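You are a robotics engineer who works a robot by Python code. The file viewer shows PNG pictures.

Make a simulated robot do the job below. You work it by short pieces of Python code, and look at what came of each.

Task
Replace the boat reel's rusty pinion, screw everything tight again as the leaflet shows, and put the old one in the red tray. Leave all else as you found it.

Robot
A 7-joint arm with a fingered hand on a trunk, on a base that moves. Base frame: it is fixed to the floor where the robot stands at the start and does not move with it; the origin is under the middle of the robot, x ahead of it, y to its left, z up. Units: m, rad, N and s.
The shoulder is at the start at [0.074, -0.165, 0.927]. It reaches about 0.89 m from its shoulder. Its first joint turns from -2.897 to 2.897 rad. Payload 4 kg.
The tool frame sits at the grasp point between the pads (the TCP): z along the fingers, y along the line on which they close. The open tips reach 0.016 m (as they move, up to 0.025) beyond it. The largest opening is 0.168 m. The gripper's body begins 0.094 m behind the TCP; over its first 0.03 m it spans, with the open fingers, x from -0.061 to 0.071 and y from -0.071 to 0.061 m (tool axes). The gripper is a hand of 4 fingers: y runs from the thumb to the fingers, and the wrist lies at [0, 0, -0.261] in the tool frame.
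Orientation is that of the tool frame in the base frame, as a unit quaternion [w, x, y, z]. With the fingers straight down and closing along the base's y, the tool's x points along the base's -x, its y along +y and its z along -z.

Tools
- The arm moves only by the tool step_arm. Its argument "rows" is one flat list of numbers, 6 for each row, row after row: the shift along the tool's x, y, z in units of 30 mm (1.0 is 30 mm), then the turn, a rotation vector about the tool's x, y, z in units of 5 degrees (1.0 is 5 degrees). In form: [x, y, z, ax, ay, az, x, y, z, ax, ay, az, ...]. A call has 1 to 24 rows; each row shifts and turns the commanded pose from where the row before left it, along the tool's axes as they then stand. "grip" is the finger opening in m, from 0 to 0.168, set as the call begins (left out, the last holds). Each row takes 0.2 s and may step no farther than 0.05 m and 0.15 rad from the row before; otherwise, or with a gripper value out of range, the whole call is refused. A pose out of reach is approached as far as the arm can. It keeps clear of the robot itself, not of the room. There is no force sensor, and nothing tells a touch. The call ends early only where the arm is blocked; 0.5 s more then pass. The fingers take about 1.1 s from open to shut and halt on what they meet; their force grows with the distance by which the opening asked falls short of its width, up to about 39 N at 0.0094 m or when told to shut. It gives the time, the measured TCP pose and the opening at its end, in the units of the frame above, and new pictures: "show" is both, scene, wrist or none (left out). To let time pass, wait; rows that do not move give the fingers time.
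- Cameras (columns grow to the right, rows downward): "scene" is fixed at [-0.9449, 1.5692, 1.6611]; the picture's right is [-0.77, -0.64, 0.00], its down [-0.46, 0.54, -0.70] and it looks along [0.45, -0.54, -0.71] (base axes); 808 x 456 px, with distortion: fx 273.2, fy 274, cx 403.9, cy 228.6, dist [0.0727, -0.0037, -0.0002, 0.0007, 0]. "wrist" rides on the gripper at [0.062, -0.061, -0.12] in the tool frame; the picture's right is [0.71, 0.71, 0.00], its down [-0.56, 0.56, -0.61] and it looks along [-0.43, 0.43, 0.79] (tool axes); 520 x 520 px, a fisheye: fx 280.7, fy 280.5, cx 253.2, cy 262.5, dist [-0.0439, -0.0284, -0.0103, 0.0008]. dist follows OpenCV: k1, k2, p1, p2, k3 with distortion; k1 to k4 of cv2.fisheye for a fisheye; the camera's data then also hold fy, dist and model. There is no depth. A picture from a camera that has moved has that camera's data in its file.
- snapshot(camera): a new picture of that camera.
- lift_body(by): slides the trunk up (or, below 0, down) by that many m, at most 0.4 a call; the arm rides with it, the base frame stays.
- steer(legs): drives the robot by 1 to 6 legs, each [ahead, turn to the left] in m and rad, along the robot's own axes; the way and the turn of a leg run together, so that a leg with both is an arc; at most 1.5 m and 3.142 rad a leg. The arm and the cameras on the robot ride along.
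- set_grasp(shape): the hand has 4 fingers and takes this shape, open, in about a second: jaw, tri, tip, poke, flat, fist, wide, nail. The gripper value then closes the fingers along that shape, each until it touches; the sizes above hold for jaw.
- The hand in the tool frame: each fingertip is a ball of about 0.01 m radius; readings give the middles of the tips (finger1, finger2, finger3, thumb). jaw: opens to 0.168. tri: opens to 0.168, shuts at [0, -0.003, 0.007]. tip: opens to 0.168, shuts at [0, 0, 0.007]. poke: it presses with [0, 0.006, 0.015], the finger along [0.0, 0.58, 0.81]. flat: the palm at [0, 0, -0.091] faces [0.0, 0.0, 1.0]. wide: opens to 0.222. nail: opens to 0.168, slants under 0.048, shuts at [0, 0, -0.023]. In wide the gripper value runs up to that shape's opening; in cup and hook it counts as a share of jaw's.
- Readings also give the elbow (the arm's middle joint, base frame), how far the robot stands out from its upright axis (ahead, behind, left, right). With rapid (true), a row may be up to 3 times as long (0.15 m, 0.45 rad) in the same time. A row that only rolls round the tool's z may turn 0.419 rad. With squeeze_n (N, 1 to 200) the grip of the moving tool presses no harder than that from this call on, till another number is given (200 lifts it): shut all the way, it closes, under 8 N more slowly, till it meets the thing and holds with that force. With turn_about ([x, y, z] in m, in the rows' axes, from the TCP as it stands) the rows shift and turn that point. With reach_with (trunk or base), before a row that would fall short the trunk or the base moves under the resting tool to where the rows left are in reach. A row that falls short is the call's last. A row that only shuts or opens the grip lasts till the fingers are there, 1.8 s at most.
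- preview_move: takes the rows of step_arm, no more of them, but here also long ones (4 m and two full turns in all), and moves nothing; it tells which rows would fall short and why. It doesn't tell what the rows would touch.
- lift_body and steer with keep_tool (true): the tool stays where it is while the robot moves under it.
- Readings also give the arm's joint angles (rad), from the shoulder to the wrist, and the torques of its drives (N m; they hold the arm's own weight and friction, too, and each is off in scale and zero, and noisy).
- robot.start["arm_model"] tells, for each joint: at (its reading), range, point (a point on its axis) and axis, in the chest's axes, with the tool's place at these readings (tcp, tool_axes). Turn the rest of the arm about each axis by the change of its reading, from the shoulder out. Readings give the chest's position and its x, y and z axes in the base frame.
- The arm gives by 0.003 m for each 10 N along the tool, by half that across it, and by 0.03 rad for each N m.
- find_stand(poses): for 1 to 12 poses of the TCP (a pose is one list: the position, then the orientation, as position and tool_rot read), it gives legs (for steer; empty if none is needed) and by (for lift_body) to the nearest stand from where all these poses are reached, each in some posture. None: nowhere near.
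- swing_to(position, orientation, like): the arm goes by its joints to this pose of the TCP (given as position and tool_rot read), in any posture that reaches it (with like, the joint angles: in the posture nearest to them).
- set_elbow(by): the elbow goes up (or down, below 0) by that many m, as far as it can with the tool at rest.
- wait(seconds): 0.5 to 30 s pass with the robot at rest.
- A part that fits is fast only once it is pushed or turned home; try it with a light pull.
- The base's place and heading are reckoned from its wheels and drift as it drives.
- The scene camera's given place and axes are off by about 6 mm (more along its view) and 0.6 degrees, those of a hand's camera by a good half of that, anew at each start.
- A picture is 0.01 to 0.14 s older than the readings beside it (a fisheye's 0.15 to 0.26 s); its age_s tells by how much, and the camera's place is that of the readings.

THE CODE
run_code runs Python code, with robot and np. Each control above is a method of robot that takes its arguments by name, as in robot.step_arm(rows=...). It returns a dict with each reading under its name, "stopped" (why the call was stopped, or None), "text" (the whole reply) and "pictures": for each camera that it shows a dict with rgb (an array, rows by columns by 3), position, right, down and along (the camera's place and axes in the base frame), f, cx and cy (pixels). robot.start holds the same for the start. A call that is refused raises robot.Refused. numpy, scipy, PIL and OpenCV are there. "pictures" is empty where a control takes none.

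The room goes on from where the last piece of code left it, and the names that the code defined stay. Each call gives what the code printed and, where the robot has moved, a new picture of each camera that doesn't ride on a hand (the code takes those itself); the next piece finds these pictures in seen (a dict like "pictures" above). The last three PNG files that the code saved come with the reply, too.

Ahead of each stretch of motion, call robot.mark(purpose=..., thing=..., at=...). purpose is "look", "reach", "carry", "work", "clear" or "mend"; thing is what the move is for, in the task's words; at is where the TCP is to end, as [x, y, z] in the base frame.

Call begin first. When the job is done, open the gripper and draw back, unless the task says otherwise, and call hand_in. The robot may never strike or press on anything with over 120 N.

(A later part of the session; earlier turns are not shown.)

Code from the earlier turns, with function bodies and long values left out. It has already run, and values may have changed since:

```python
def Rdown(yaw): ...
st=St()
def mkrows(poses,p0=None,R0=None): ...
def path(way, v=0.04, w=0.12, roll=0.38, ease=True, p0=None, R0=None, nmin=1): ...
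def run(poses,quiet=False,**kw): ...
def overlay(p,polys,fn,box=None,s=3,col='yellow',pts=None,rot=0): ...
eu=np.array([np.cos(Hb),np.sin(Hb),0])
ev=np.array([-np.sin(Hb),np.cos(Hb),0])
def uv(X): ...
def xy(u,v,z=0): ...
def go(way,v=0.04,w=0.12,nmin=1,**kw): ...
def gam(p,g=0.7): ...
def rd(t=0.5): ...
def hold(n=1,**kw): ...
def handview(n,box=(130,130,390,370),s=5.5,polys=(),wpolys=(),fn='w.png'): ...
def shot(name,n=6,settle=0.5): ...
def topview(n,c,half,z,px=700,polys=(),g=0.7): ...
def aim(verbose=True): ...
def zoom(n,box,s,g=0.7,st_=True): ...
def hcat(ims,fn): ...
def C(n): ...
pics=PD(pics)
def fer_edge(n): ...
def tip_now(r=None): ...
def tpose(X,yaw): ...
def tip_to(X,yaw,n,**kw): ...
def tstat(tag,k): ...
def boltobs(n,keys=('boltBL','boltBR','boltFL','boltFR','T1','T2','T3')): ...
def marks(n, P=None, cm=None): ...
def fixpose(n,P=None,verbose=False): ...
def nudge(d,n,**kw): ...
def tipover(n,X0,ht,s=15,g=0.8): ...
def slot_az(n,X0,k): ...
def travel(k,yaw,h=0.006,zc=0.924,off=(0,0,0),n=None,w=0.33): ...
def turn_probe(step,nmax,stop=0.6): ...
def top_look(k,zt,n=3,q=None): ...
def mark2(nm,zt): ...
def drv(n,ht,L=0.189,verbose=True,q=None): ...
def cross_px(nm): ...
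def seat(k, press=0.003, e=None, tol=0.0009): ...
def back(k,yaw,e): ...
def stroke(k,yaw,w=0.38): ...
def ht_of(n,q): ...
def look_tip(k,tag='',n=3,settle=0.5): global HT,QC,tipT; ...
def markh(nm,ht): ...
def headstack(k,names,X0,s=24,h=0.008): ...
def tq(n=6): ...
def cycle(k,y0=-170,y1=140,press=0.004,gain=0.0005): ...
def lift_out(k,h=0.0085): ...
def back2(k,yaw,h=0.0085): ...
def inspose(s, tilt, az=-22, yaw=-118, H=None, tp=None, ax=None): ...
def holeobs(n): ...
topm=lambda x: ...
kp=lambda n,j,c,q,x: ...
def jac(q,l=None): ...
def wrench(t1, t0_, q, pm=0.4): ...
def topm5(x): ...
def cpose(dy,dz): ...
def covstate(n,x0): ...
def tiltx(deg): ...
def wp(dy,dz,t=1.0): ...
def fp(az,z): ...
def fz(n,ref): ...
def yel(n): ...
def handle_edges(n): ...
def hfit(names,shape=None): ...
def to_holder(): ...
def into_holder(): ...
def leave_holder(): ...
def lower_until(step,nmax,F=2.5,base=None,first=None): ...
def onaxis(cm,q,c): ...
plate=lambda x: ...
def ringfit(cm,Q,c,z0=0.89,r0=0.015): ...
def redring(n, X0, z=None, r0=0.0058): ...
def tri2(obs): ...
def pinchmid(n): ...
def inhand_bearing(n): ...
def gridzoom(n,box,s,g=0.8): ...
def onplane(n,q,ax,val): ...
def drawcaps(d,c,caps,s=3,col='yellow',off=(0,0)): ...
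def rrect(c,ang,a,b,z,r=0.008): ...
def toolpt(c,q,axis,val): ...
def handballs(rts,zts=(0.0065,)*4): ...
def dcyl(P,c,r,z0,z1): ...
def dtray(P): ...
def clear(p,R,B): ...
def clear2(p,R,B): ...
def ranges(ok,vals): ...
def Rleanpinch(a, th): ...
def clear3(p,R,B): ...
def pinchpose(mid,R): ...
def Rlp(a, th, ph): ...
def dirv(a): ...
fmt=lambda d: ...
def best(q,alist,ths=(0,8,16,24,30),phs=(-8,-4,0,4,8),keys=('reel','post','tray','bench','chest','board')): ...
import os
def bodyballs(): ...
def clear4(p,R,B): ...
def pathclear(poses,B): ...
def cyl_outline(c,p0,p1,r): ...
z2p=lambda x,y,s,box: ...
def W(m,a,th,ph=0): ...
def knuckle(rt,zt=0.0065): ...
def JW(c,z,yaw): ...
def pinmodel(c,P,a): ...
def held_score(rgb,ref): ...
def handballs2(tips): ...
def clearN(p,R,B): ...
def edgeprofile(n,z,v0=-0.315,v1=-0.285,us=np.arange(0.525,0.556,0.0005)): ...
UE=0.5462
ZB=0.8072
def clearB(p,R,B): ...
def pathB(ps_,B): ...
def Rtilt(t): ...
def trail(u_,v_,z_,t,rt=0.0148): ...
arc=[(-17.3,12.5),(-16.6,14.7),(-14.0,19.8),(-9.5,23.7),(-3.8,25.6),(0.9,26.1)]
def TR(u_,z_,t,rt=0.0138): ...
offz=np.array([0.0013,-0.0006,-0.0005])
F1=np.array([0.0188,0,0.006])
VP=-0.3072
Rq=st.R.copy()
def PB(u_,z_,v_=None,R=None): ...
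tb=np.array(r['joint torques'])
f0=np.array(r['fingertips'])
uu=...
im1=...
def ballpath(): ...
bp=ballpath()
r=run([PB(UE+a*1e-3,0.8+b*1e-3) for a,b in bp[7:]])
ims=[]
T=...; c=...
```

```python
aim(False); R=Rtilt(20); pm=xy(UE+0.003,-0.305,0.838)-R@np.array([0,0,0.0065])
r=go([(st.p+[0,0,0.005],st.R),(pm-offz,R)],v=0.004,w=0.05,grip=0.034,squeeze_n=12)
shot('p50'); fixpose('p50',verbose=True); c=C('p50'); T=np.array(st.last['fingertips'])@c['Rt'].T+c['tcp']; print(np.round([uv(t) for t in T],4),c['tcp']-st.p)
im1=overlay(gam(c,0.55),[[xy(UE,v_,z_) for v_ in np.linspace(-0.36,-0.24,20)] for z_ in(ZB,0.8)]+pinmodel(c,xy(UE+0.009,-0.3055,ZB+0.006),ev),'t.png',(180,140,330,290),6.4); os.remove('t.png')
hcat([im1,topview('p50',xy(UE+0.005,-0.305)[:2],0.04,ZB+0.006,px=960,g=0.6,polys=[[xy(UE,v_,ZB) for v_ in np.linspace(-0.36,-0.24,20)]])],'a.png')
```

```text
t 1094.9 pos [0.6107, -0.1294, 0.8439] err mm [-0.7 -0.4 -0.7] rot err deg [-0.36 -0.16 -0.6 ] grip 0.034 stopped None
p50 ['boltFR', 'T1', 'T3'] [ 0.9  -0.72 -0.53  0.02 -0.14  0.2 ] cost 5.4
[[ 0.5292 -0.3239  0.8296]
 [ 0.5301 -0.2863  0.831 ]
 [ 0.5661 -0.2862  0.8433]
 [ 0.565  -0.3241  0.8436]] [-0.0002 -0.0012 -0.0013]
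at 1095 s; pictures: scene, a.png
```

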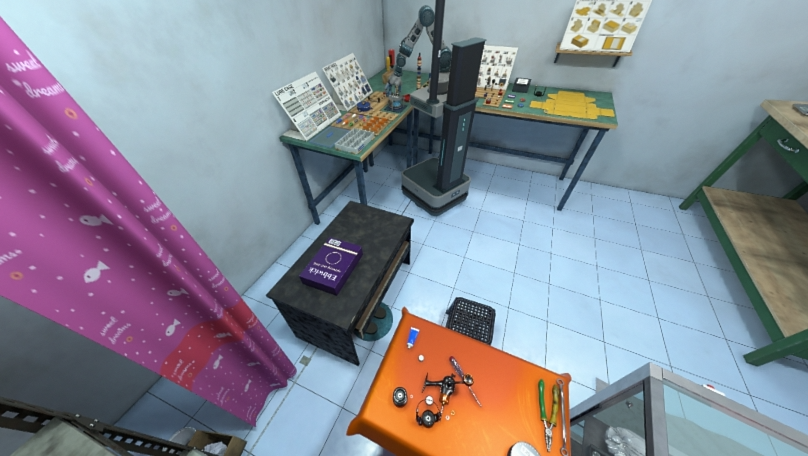

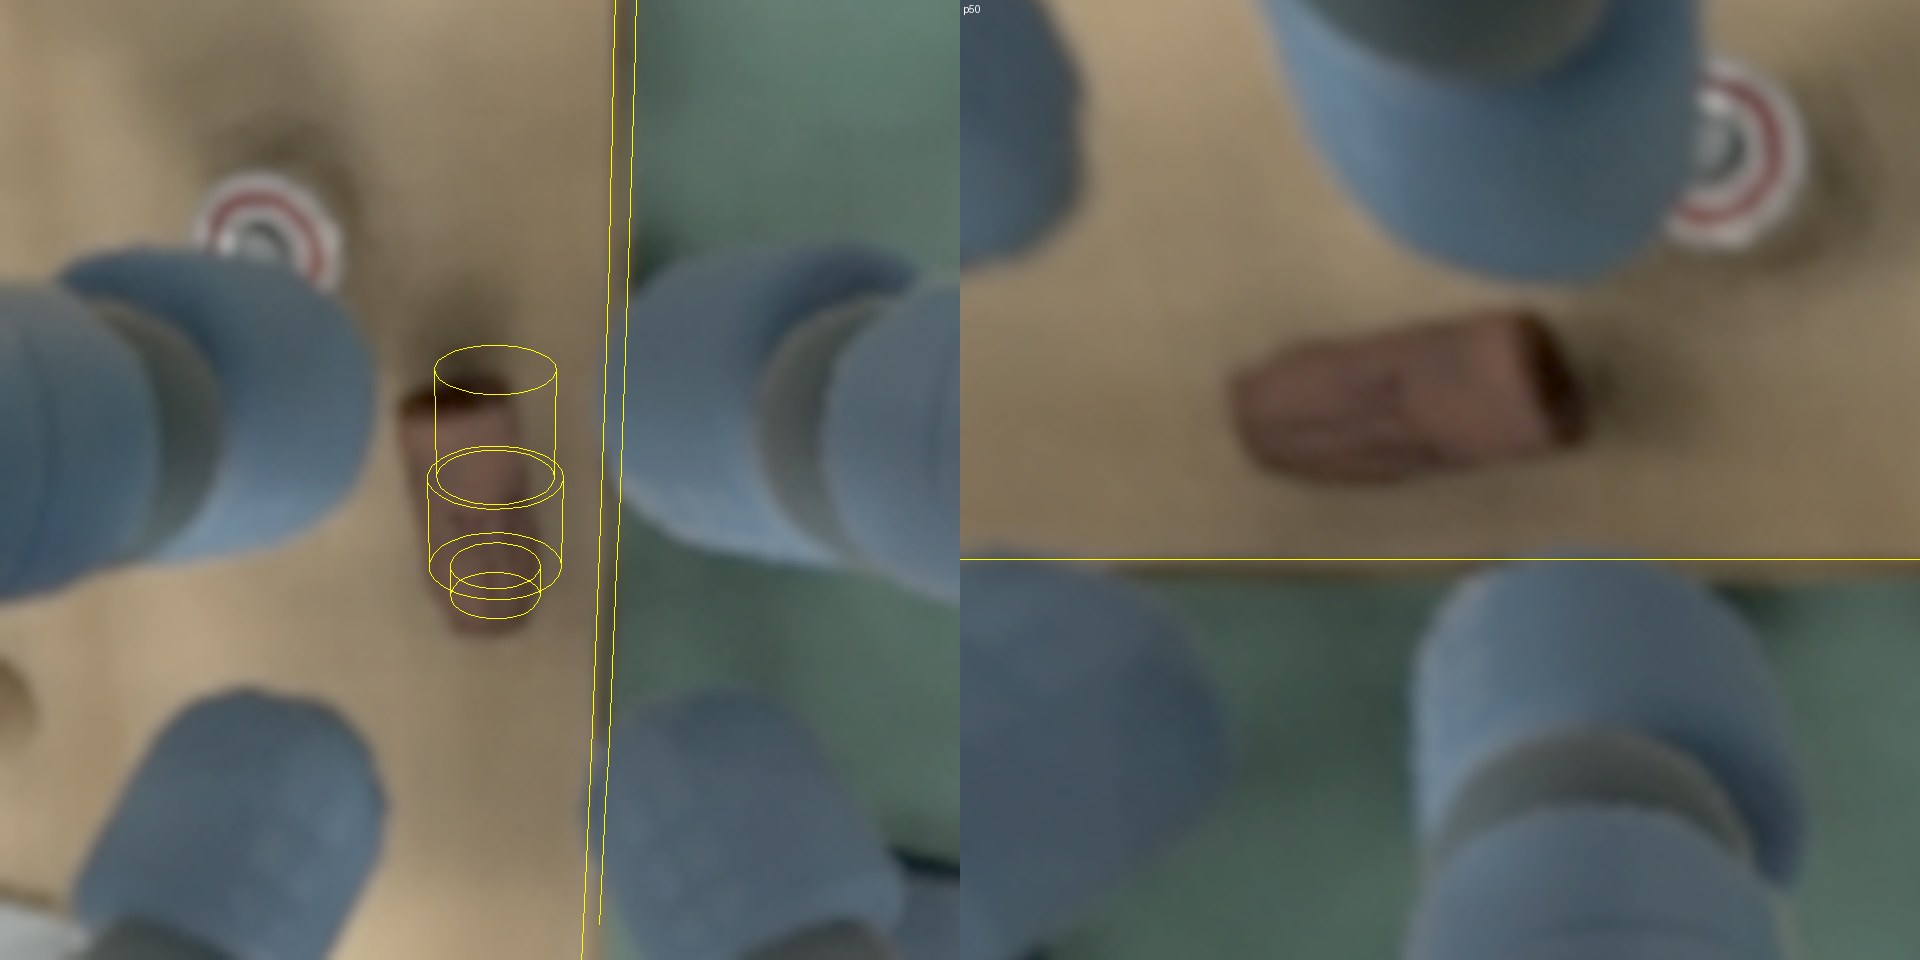

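```python
PNb=xy(0.5578,-0.3017,ZB+0.0059); AZ=188
def TP(u_,v_,z_,t,a=AZ): R=Rlp(a,0,-t); return (xy(u_,v_,z_)-R@np.array([0,0,0.0063]),R)
def tipB(rt,idle=(0.124,-0.013)): return handballs2([idle,(rt,0.0063),idle,(rt,0.0063)])
s1=TP(0.5560,-0.3035,0.8163,11); s2=TP(UE+0.0022,-0.3025,0.8158,13.5)
for nm,s_,rt,idl in (('s1',s1,0.0205,(0.124,-0.013)),('s2',s2,0.0163,(0.124,-0.013)),('shut',s2,0.0133,(0.112,-0.003))):
    B=tipB(rt,idl); print(nm,fmt(clearB(*s_,B)),np.round([uv(s_[0]+s_[1]@t) for t in B[::16,:3]],4).tolist())
up=TP(0.553,-0.306,0.865,11); print('up',fmt(clearB(*up,tipB(0.094))))
print(robot.preview_move(rows=mkrows([up,s1,s2]))['text'][:100])
```

```text
s1 {'reel': 40.4, 'post': 24.1, 'plate': 28.9, 'tray': 55.1, 'chest': 188.0, 'board': 0.8, 'rod': 158.3, 'body': 28.5, 'newpin': 32.1, 'pegs': 5.0, 'bolts': 32.7} [[0.5325, -0.4253, 0.8352], [0.5361, -0.3003, 0.8124], [0.5722, -0.1805, 0.8352], [0.5759, -0.3067, 0.8202]]
s2 {'reel': 29.8, 'post': 13.6, 'plate': 28.5, 'tray': 49.9, 'chest': 180.7, 'board': 1.9, 'rod': 152.4, 'body': 18.5, 'newpin': 39.1, 'pegs': 8.4, 'bolts': 31.4} [[0.5241, -0.4242, 0.8346], [0.5328, -0.3, 0.812], [0.5638, -0.1794, 0.8346], [0.564, -0.305, 0.8196]]
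shut {'reel': 31.1, 'post': 13.0, 'plate': 29.1, 'tray': 45.4, 'chest': 180.7, 'board': 1.2, 'rod': 152.4, 'body': 18.5, 'newpin': 30.9, 'pegs': 9.6, 'bolts': 32.3} [[0.5284, -0.4127, 0.8248], [0.5356, -0.3004, 0.8127], [0.5642, -0.1916, 0.8248], [0.5612, -0.3046, 0.8189]]
up {'reel': 36.1, 'post': 42.2, 'plate': 42.4, 'tray': 44.9, 'chest': 162.4, 'board': 65.2, 'rod': 154.6, 'body': 42.3, 'newpin': 59.0, 'pegs': 54.1, 'bolts': 62.3}
every row is in reach
fingertips at the last pose, as now bent (base frame): [[0.617, -0.154, 0.815]
at 1095 s; pictures: scene
```

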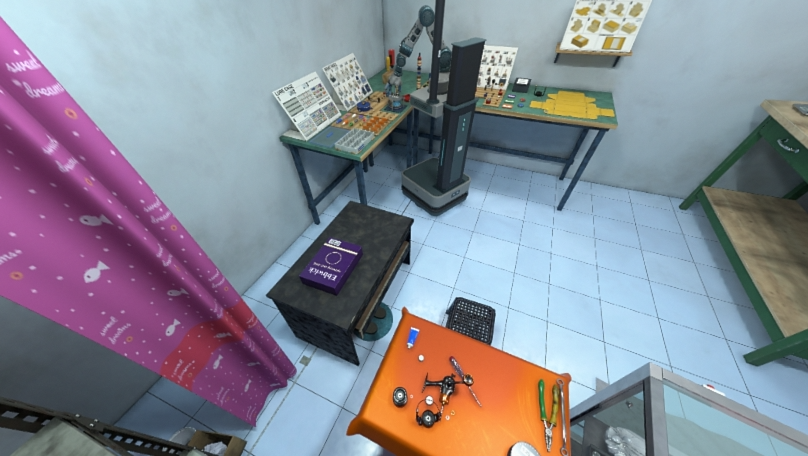

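```python
AZ=192; s1=TP(0.5562,-0.3005,0.8165,11,AZ); s2=TP(UE+0.0022,-0.3018,0.8158,13.5,AZ); print(fmt(clearB(*s1,tipB(0.0205))),fmt(clearB(*s2,tipB(0.0163))))
robot.mark(purpose='mend',thing='rusty pinion on the board edge',at=[float(x) for x in s2[0]])
offz=np.array([0.0004,-0.001,-0.0008]); up=TP(0.554,-0.303,0.865,11,AZ); aim(False)
r=go([(up[0]-offz,up[1])],v=0.015,w=0.13); st.yaw=AZ-90
r=robot.set_grasp(shape='tip'); st.last=r
ps_=[(st.p+[0,0,-0.0015*k],st.R) for k in (1,2,3,4)]; ps_+=path([(s1[0]-offz+[0,0,0.012],s1[1])],v=0.009,p0=ps_[-1][0],R0=st.R)
r=run(ps_,grip=0.0225,squeeze_n=12)
shot('p51'); fixpose('p51',verbose=True); c=C('p51'); T=np.array(st.last['fingertips'])@c['Rt'].T+c['tcp']; print(np.round([uv(t) for t in T],4),c['tcp']-st.p)
pb=np.r_[dirv(114),0]
handview('p51',(170,150,350,330),6,wpolys=[[xy(UE,v_,z_) for v_ in np.linspace(-0.36,-0.24,20)] for z_ in(ZB,0.8)]+pinmodel(c,PNb,pb),fn='a.png')
```

```text
{'reel': 33.9, 'post': 18.9, 'plate': 27.4, 'tray': 54.2, 'chest': 188.3, 'board': 0.9, 'rod': 158.5, 'body': 27.3, 'newpin': 24.8, 'pegs': 9.4, 'bolts': 32.0} {'reel': 23.5, 'post': 8.3, 'plate': 28.9, 'tray': 49.3, 'chest': 181.9, 'board': 1.9, 'rod': 151.6, 'body': 19.0, 'newpin': 32.6, 'pegs': 10.1, 'bolts': 32.5}
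t 1097.7 pos [0.6194, -0.1242, 0.8714] err mm [ 2.2  0.7 -0.6] rot err deg [-0.38  0.11 -0.54] grip 0.034 stopped None
t 1101.0 pos [0.6198, -0.1221, 0.8346] err mm [ 1.2 -0.3 -0.9] rot err deg [-0.21  0.12 -0.6 ] grip 0.0237 stopped None
p51 ['boltBR', 'T1', 'T2'] [ 0.12 -0.85  0.15 -0.01 -0.02  0.05] cost 0.7
[[ 0.5407 -0.4229  0.8482]
 [ 0.5369 -0.2986  0.8248]
 [ 0.5651 -0.1767  0.8458]
 [ 0.5766 -0.3029  0.8324]] [ 0.0007 -0.001  -0.0007]
at 1101 s; pictures: scene, a.png
```

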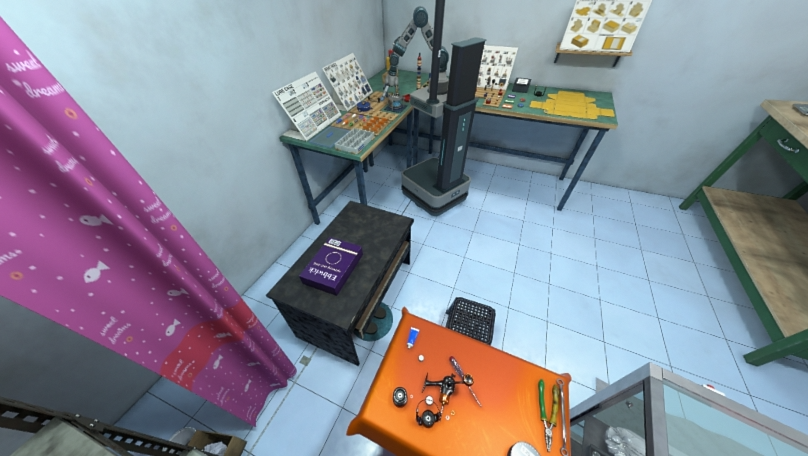

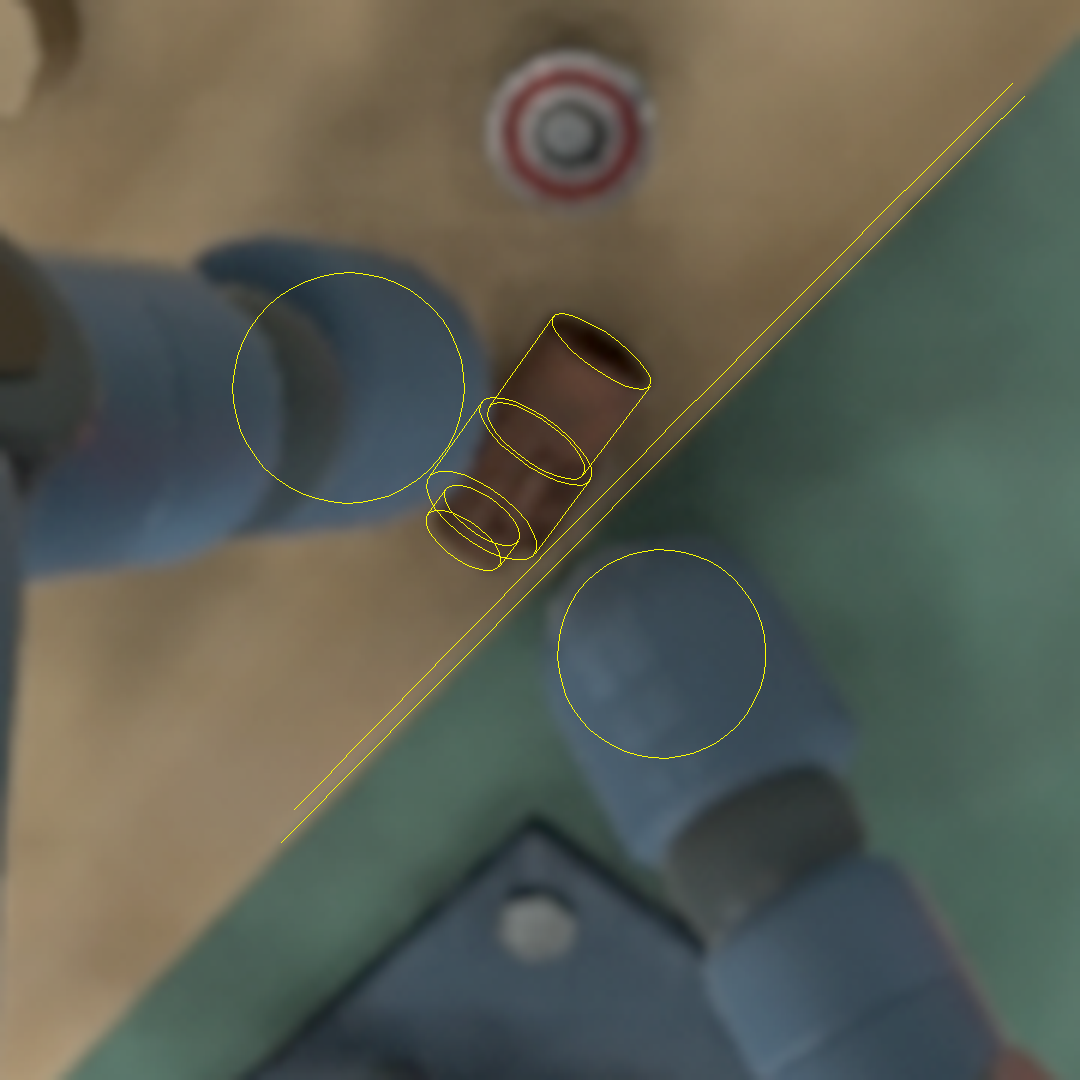

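```python
offz=np.array([0.0007,-0.001,-0.0007]); s1=TP(0.5547,-0.3007,0.8168,11,AZ); s2=TP(UE+0.0020,-0.3013,0.8160,13.5,AZ); aim(False)
r=go([(s1[0]-offz,s1[1])],v=0.004,ease=False); tb=np.array(r['joint torques'])
r=go([(s2[0]-offz,s2[1])],v=0.0013,w=0.02,grip=0.0155,squeeze_n=8); print(np.round(uv(wrench(r['joint torques'],tb,r['joint angles'],pm=0.15)[0][:3]),1))
shot('p52'); fixpose('p52',verbose=True); c=C('p52'); T=np.array(st.last['fingertips'])@c['Rt'].T+c['tcp']; print(np.round([uv(t) for t in T],4),c['tcp']-st.p)
handview('p52',(190,170,330,310),7,wpolys=[[xy(UE,v_,z_) for v_ in np.linspace(-0.36,-0.24,20)] for z_ in(ZB,)]+pinmodel(c,xy(UE+0.004,-0.3025,ZB+0.0059),pb),fn='a.png')
```

```text
t 1102.7 pos [0.6185, -0.1227, 0.824] err mm [ 1.6 -0.2  0.3] rot err deg [-0.12  0.06 -0.68] grip 0.0231 stopped None
t 1104.6 pos [0.6106, -0.1258, 0.8227] err mm [-0.  -0.8 -0.1] rot err deg [ 0.03  0.04 -0.56] grip 0.0186 stopped None
[ 0.8  0.7 -4.1]
p52 ['boltBR', 'T1', 'T2', 'T3'] [ 1.27 -0.34 -0.22 -0.03 -0.04  0.15] cost 5.2
[[ 0.5387 -0.3989  0.8179]
 [ 0.5381 -0.301   0.8173]
 [ 0.5573 -0.2032  0.8186]
 [ 0.5617 -0.303   0.8218]] [ 0.0009 -0.0013 -0.0005]
at 1105 s; pictures: scene, a.png
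```

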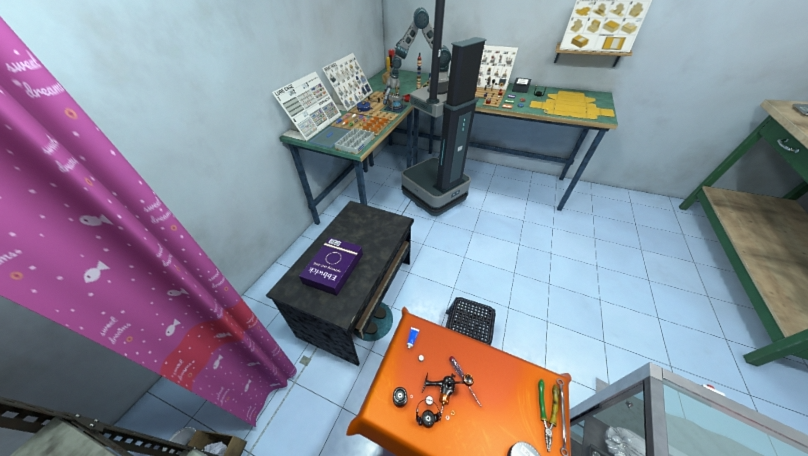

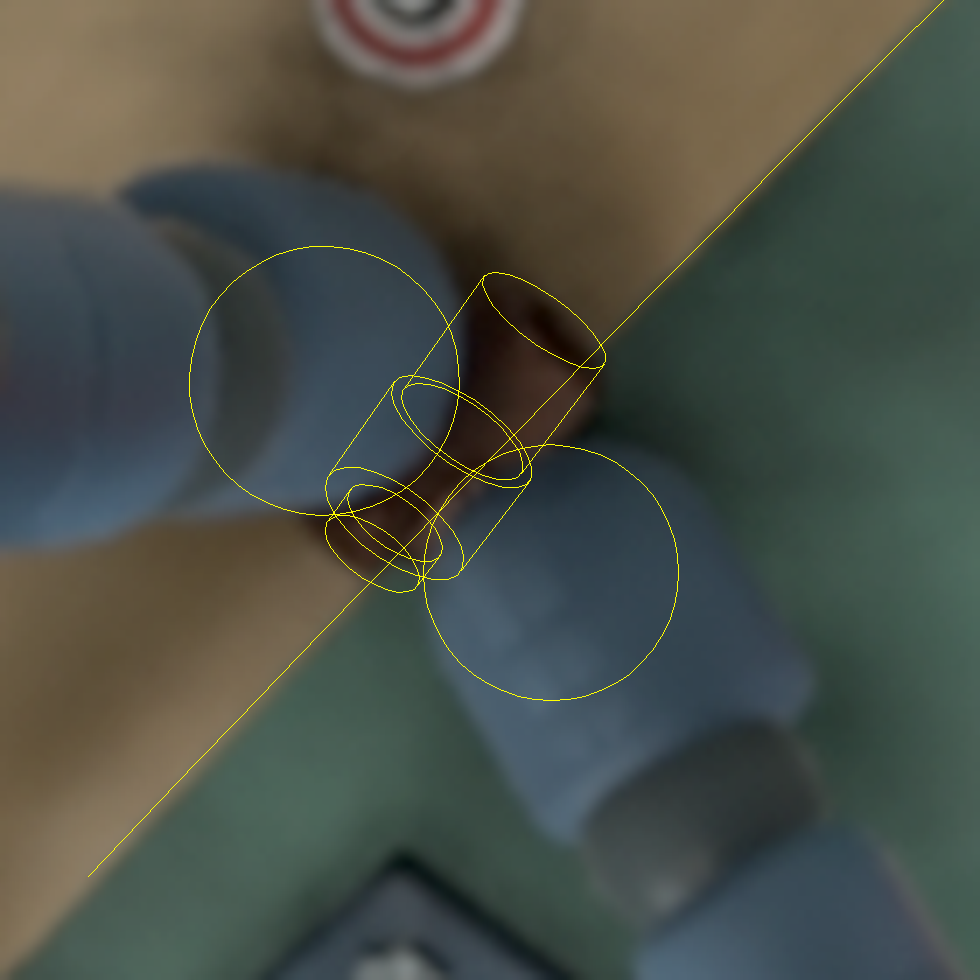

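```python
AZ=189; offz=np.array([0.0009,-0.0012,-0.0005]); aim(False)
sA=TP(UE+0.002,-0.3013,0.8172,9,AZ); sB_=TP(0.5380,-0.2998,0.8162,9,AZ); print(fmt(clearB(*sB_,tipB(0.023))))
r=run([(st.p.copy(),st.R.copy())]+path([(sA[0]-offz,sA[1])],v=0.002,w=0.03,nmin=3),grip=0.028,squeeze_n=8); r=rd(0.5); print(r['fingertips']); tb=np.array(r['joint torques'])
shot('p53',n=3,settle=0); 
r=go([(sB_[0]-offz+0.0015*eu,sB_[1])],v=0.0016); print(np.round(uv(wrench(r['joint torques'],tb,r['joint angles'],pm=0.15)[0][:3]),1))
shot('p54'); ims=[]
for n in ('p53','p54'):
    fixpose(n,verbose=True); c=C(n); T=np.array(pics[n]['last']['fingertips'])@c['Rt'].T+c['tcp']; print(np.round([uv(t) for t in T[[1,3]]],4),c['tcp']-pics[n]['cmd'][0])
    ims.append(handview(n,(180,160,320,300),7,wpolys=[[xy(UE,v_,ZB) for v_ in np.linspace(-0.36,-0.24,20)]]+pinmodel(c,xy(UE+0.003,-0.3025,ZB+0.0059),ev),fn='t.png'))
os.remove('t.png'); hcat(ims,'a.png')
```

```text
{'reel': 23.0, 'post': 8.8, 'plate': 25.4, 'tray': 44.4, 'chest': 170.1, 'board': 2.1, 'rod': 153.4, 'body': 18.8, 'newpin': 44.1, 'pegs': 11.4, 'bolts': 28.4}
t 1107.5 pos [0.6107, -0.1245, 0.8239] err mm [-0.2  0.2 -0. ] rot err deg [-0.29  0.11 -0.24] grip 0.028 stopped None
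[[0.1236, -0.0006, -0.0131], [-0.0004, 0.0224, 0.0057], [-0.1245, -0.0005, -0.012], [0.0004, -0.0223, 0.0053]]
t 1109.7 pos [0.6022, -0.1258, 0.8244] err mm [0.  0.  1.5] rot err deg [-0.28 -0.05 -0.24] grip 0.0285 stopped None
[-0.4 -0.  -1.3]
p53 ['boltBR', 'T1', 'T2'] [ 1.54 -0.73 -0.12 -0.02 -0.09  0.26] cost 7.4
[[ 0.5263 -0.2978  0.8146]
 [ 0.5698 -0.3048  0.8219]] [ 0.0009 -0.0012 -0.0003]
p54 ['boltBR', 'T1', 'T2', 'T3'] [ 0.62 -0.57 -0.76 -0.02 -0.08  0.14] cost 5.2
[[ 0.5175 -0.2959  0.814 ]
 [ 0.5615 -0.3032  0.8202]] [ 0.0007 -0.0009  0.0002]
at 1110 s; pictures: scene, a.png
```

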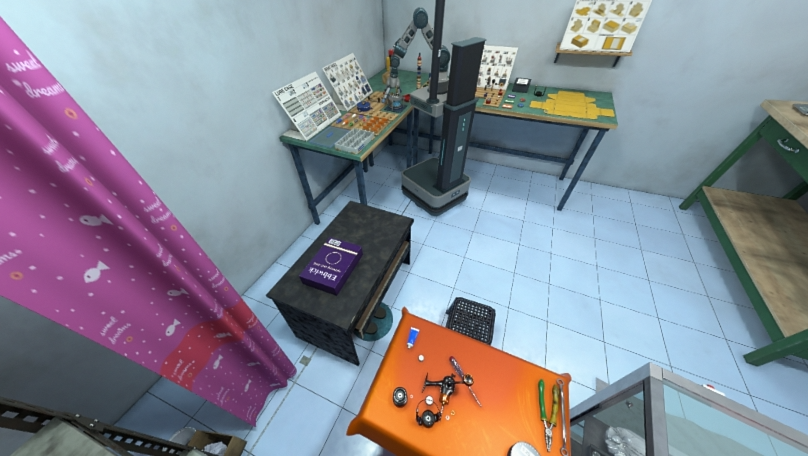

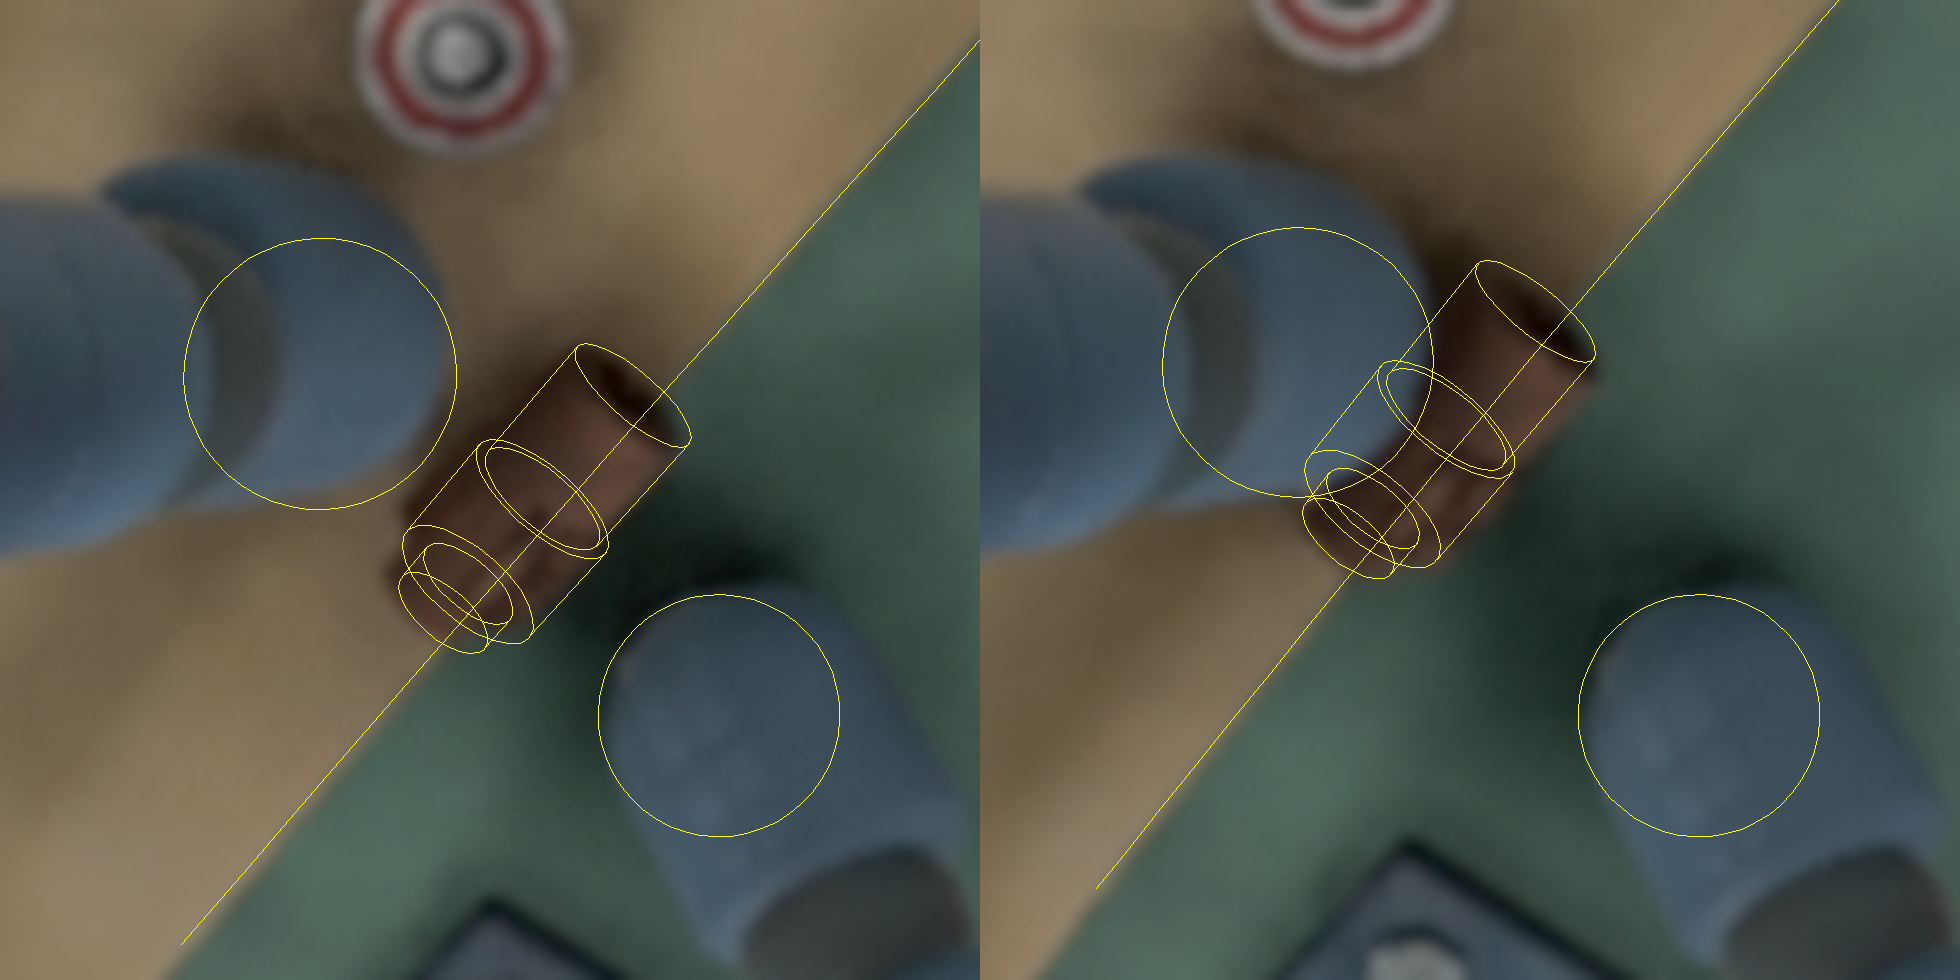

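```python
offz=np.array([0.0007,-0.001,0.0]); aim(False)
r=nudge([0,0,-0.0014],2)
sC=TP(0.5476,-0.3018,0.8168,11.5,AZ)
r=go([(sC[0]-offz,sC[1])],v=0.003,w=0.03); tb=np.array(r['joint torques'])
r=hold(grip=0.0175,squeeze_n=3,quiet=True); print(r['grip_width'],r['fingertips'])
for i in range(4):
    r=nudge([0,0,-0.0008],1); w_=wrench(r['joint torques'],tb,r['joint angles'],pm=0.15)[0]; print(np.round(st.p,4),r['position'],np.round(uv(w_[:3]),1),w_[3:],r['fingertips'])
    if w_[2]<-2.2: break
shot('p55'); fixpose('p55',verbose=True); c=C('p55'); T=np.array(st.last['fingertips'])@c['Rt'].T+c['tcp']; print(np.round([uv(t) for t in T],4),c['tcp']-st.p)
handview('p55',(190,170,330,310),7,wpolys=[[xy(UE,v_,ZB) for v_ in np.linspace(-0.36,-0.24,20)]]+pinmodel(c,xy(0.5477,-0.3025,ZB+0.0059),ev),fn='a.png')
```

```text
t 1112.0 pos [0.6101, -0.1247, 0.8246] err mm [-0.3  0.9  1.6] rot err deg [-0.42  0.39 -0.31] grip 0.0286 stopped None
0.0201 [[0.1193, 0.0001, -0.0091], [0.0, 0.0163, 0.0058], [-0.1203, 0.0002, -0.009], [0.0002, -0.016, 0.0052]]
[ 0.6104 -0.1256  0.8222] [0.6115, -0.1255, 0.8222] [-0.   0.2 -0.8] [ 0.05 -0.1  -0.05] [[0.1226, 0.0, -0.0121], [0.0001, 0.0184, 0.0066], [-0.1243, 0.0001, -0.0122], [-0.0002, -0.0176, 0.0065]]
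[ 0.6104 -0.1256  0.8214] [0.6108, -0.1256, 0.8216] [-0.4 -0.  -0.3] [ 0.08 -0.08 -0.04] [[0.124, 0.0, -0.0127], [0.0001, 0.0184, 0.0066], [-0.1243, 0.0001, -0.0122], [-0.0002, -0.0176, 0.0065]]
[ 0.6104 -0.1256  0.8206] [0.6107, -0.1257, 0.8217] [ 0.1 -0.3 -1.3] [ 0.1  -0.05 -0.  ] [[0.124, 0.0, -0.0127], [0.0001, 0.0184, 0.0066], [-0.1243, 0.0001, -0.0122], [-0.0002, -0.0176, 0.0065]]
[ 0.6104 -0.1256  0.8198] [0.6109, -0.1257, 0.8214] [ 0.4  0.3 -4.5] [ 0.03 -0.11 -0.06] [[0.124, 0.0, -0.0127], [0.0001, 0.0184, 0.0066], [-0.1243, 0.0001, -0.0122], [0.0001, -0.0184, 0.0066]]
p55 ['boltBR', 'T1', 'T2', 'T3'] [ 0.82 -0.54 -0.13 -0.   -0.08  0.11] cost 3.7
[[ 0.5258 -0.4236  0.8341]
 [ 0.5297 -0.2991  0.811 ]
 [ 0.5619 -0.178   0.8325]
 [ 0.5654 -0.3043  0.8183]] [ 0.0006 -0.0008  0.0013]
at 1116 s; pictures: scene, a.png
```

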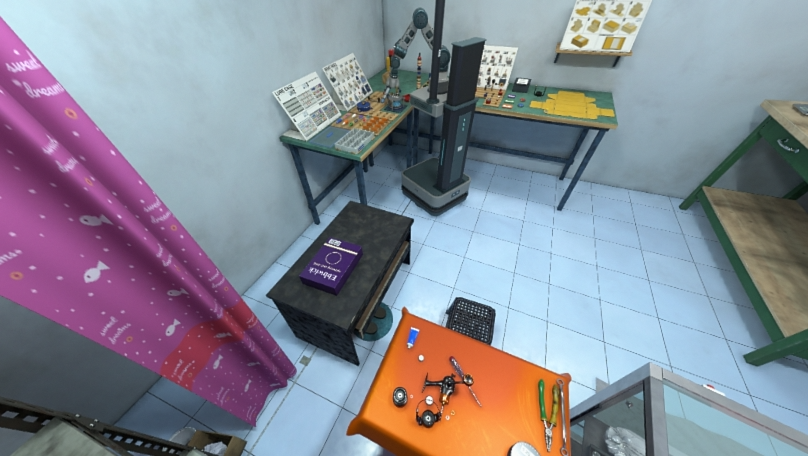

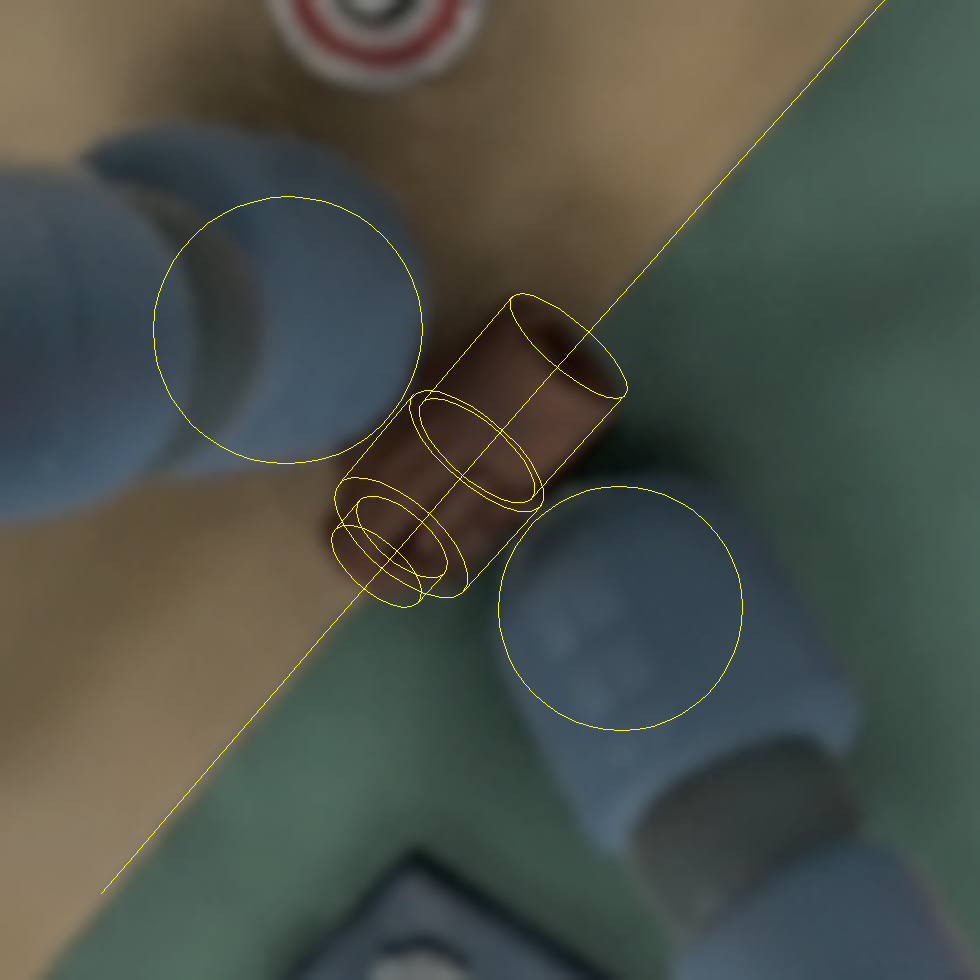

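```python
aim(False); m0=st.p+st.R@np.array([0,0,0.0063])+[0,0,0.0168]; dest=np.array([0.534,-0.223]); dv=dest-m0[:2]; ps_=[]
for s_,y_,h_ in [(0.04,0.06,0.838),(0.17,0.20,0.843),(0.35,0.35,0.846),(0.54,0.50,0.847),(0.72,0.65,0.847),(0.88,0.80,0.845),(0.98,0.93,0.839),(1.0,1.0,0.830),(1.0,1.0,0.8225)]:
    R=Rlp(AZ-(AZ-136)*y_,0,-11.5*(1-y_)); ps_.append((np.r_[m0[:2]+dv*s_,h_]-R@np.array([0,0,0.0063]),R))
print(pathB(ps_,tipB(0.0135,(0.112,-0.003))))
r=nudge([0.0003,0,0.0008],1)
t_=r['clock']; r=hold(grip=0.0,squeeze_n=3,quiet=True); print(r['clock']-t_,r['position'],r['grip_width'],r['fingertips'],np.round(uv(wrench(r['joint torques'],tb,r['joint angles'],pm=0.15)[0][:3]),1))
robot.mark(purpose='carry',thing='rusty pinion into the red tray',at=[float(x) for x in ps_[-1][0]])
r=run([(st.p+[0,0,0.008*k],st.R) for k in (1,2)]); print(r['fingertips'])
if r['grip_width']>0.004:
    r=run(ps_); st.yaw=46; print(r['fingertips'])
shot('p56',n=2,settle=0); handview('p56',(110,90,410,390),4,fn='a.png')
```

```text
{'reel': 35.9, 'post': 20.6, 'plate': 40.1, 'tray': 8.4, 'chest': 121.3, 'board': 14.4, 'rod': 13.1, 'body': 28.1, 'newpin': 41.9, 'pegs': 20.1, 'bolts': 41.8}
1.199999999999818 [0.6117, -0.1251, 0.8237] 0.0042 [[0.1184, 0.0004, -0.0084], [0.0002, 0.0131, 0.0074], [-0.1188, -0.0005, -0.0077], [-0.0002, -0.0142, 0.0076]] [-0.6  0.3 -9.6]
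t 1118.0 pos [0.6111, -0.1258, 0.8375] err mm [ 0.4 -0.2  0.9] rot err deg [-0.31 -0.   -0.31] grip 0.0041 stopped None
[[0.1119, -0.0005, -0.0025], [0.0, 0.0134, 0.008], [-0.1124, 0.0001, -0.0034], [-0.0002, -0.0142, 0.0076]]
t 1120.3 pos [0.5325, -0.2226, 0.8292] err mm [-1.5  0.4  0.4] rot err deg [-0.51  0.03 -0.2 ] grip 0.0042 stopped None
[[0.1119, -0.0005, -0.0025], [-0.0001, 0.0128, 0.0069], [-0.111, 0.0, -0.0034], [-0.0002, -0.0142, 0.0076]]
at 1120 s; pictures: scene, a.png
```

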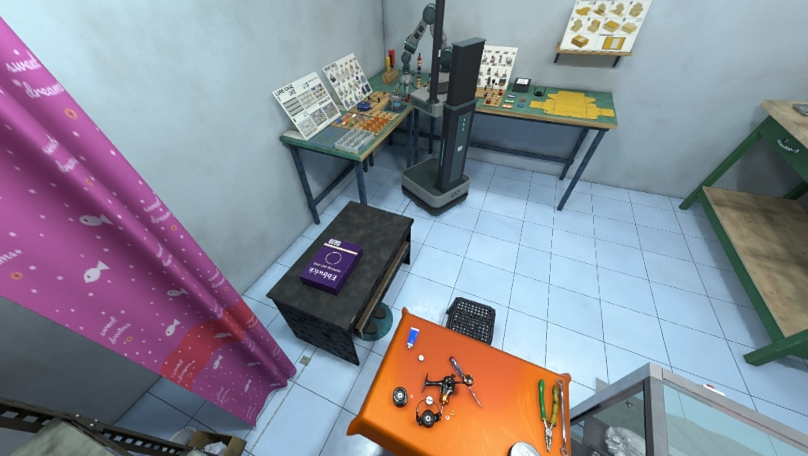

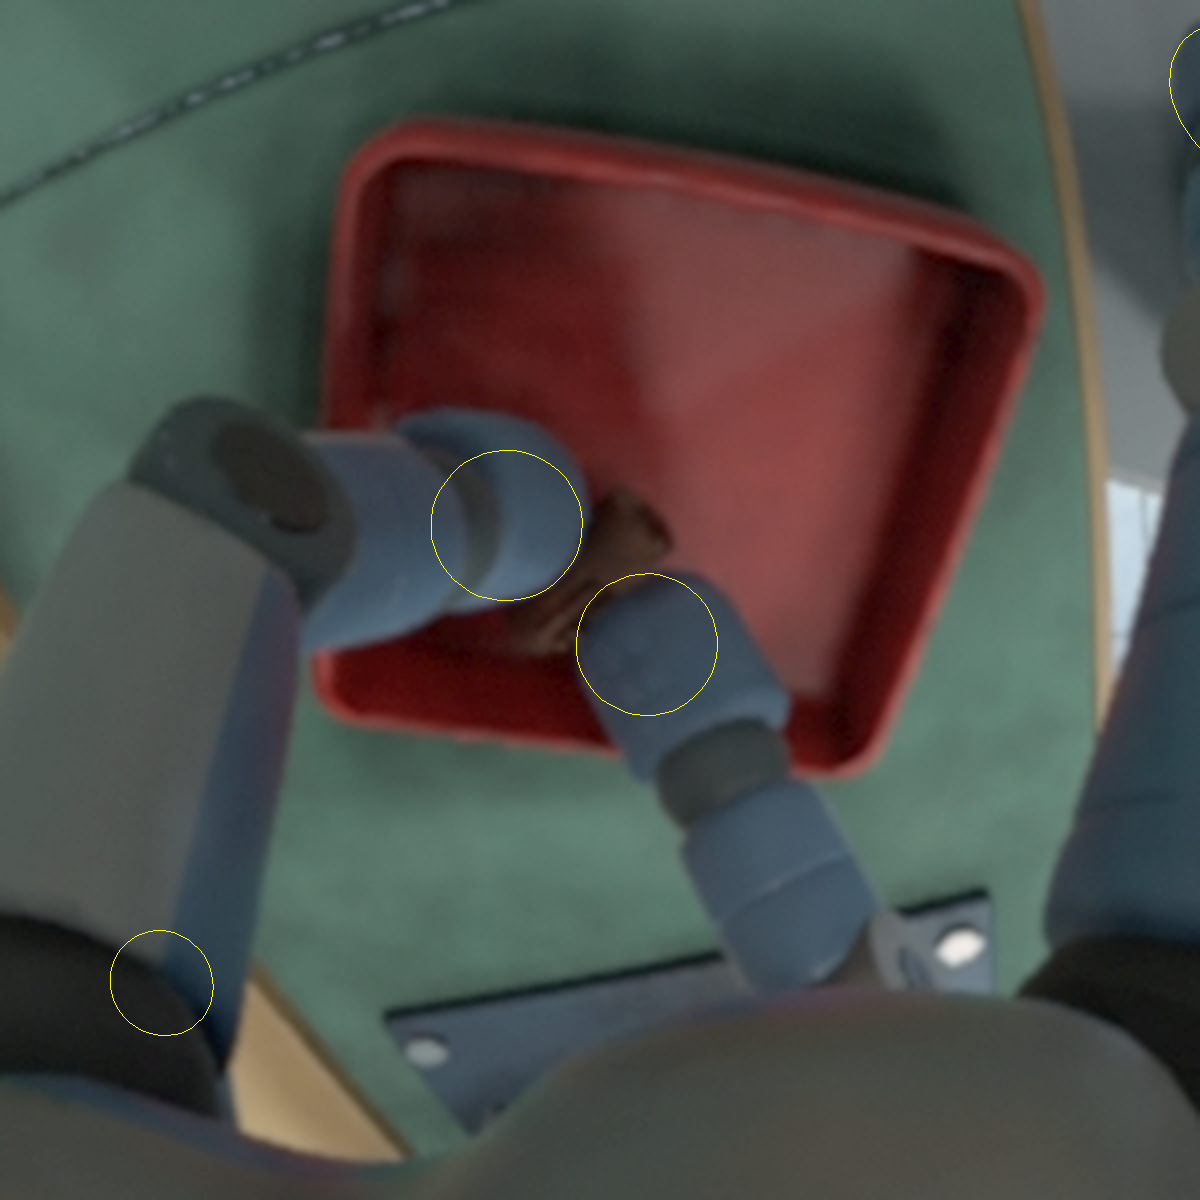

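```python
aim(False); p1=st.p+[0.0015,0.003,-0.0052]; p2=st.p+np.r_[0.0365*dirv(76),-0.0052]
robot.mark(purpose='carry',thing='rusty pinion into the red tray, and the tray back to its place',at=[float(x) for x in p2])
r=go([(p1,st.R),(p2,st.R)],v=0.006); print(r['fingertips'])
robot.mark(purpose='clear',thing='rusty pinion',at=[float(p2[0]),float(p2[1]),0.86])
r=hold(grip=0.026,squeeze_n=8,quiet=True); print(r['fingertips'])
r=go([(st.p+[0.001,-0.002,0.012],st.R),(np.array([0.552,-0.19,0.866]),Rdown(40))],v=0.014); st.yaw=40
shot('p57'); fixpose('p57',verbose=True)
overlay(gam(C('p57')),[rrect((0.5315,-0.2045),-9,0.0435,0.0455,0.82)],'a.png',(30,30,460,380),3.6)
```

```text
t 1122.2 pos [0.5428, -0.1863, 0.8239] err mm [ 1.   0.3 -0.1] rot err deg [-0.51  0.03 -0.2 ] grip 0.0039 stopped None
[[0.1119, -0.0005, -0.0025], [-0.0001, 0.0128, 0.0069], [-0.111, 0.0, -0.0034], [-0.0002, -0.0142, 0.0076]]
[[0.1244, -0.0006, -0.0113], [-0.0003, 0.023, 0.0067], [-0.1236, -0.0005, -0.0115], [-0.0001, -0.023, 0.007]]
t 1124.9 pos [0.5516, -0.191, 0.8655] err mm [-0.4 -1.  -0.5] rot err deg [-0.43 -0.16 -0.38] grip 0.0261 stopped None
p57 ['boltBR', 'boltFR'] [ 1.4  -0.5  -0.12  0.01 -0.07  0.06] cost 2.6
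at 1125 s; pictures: scene, a.png
```

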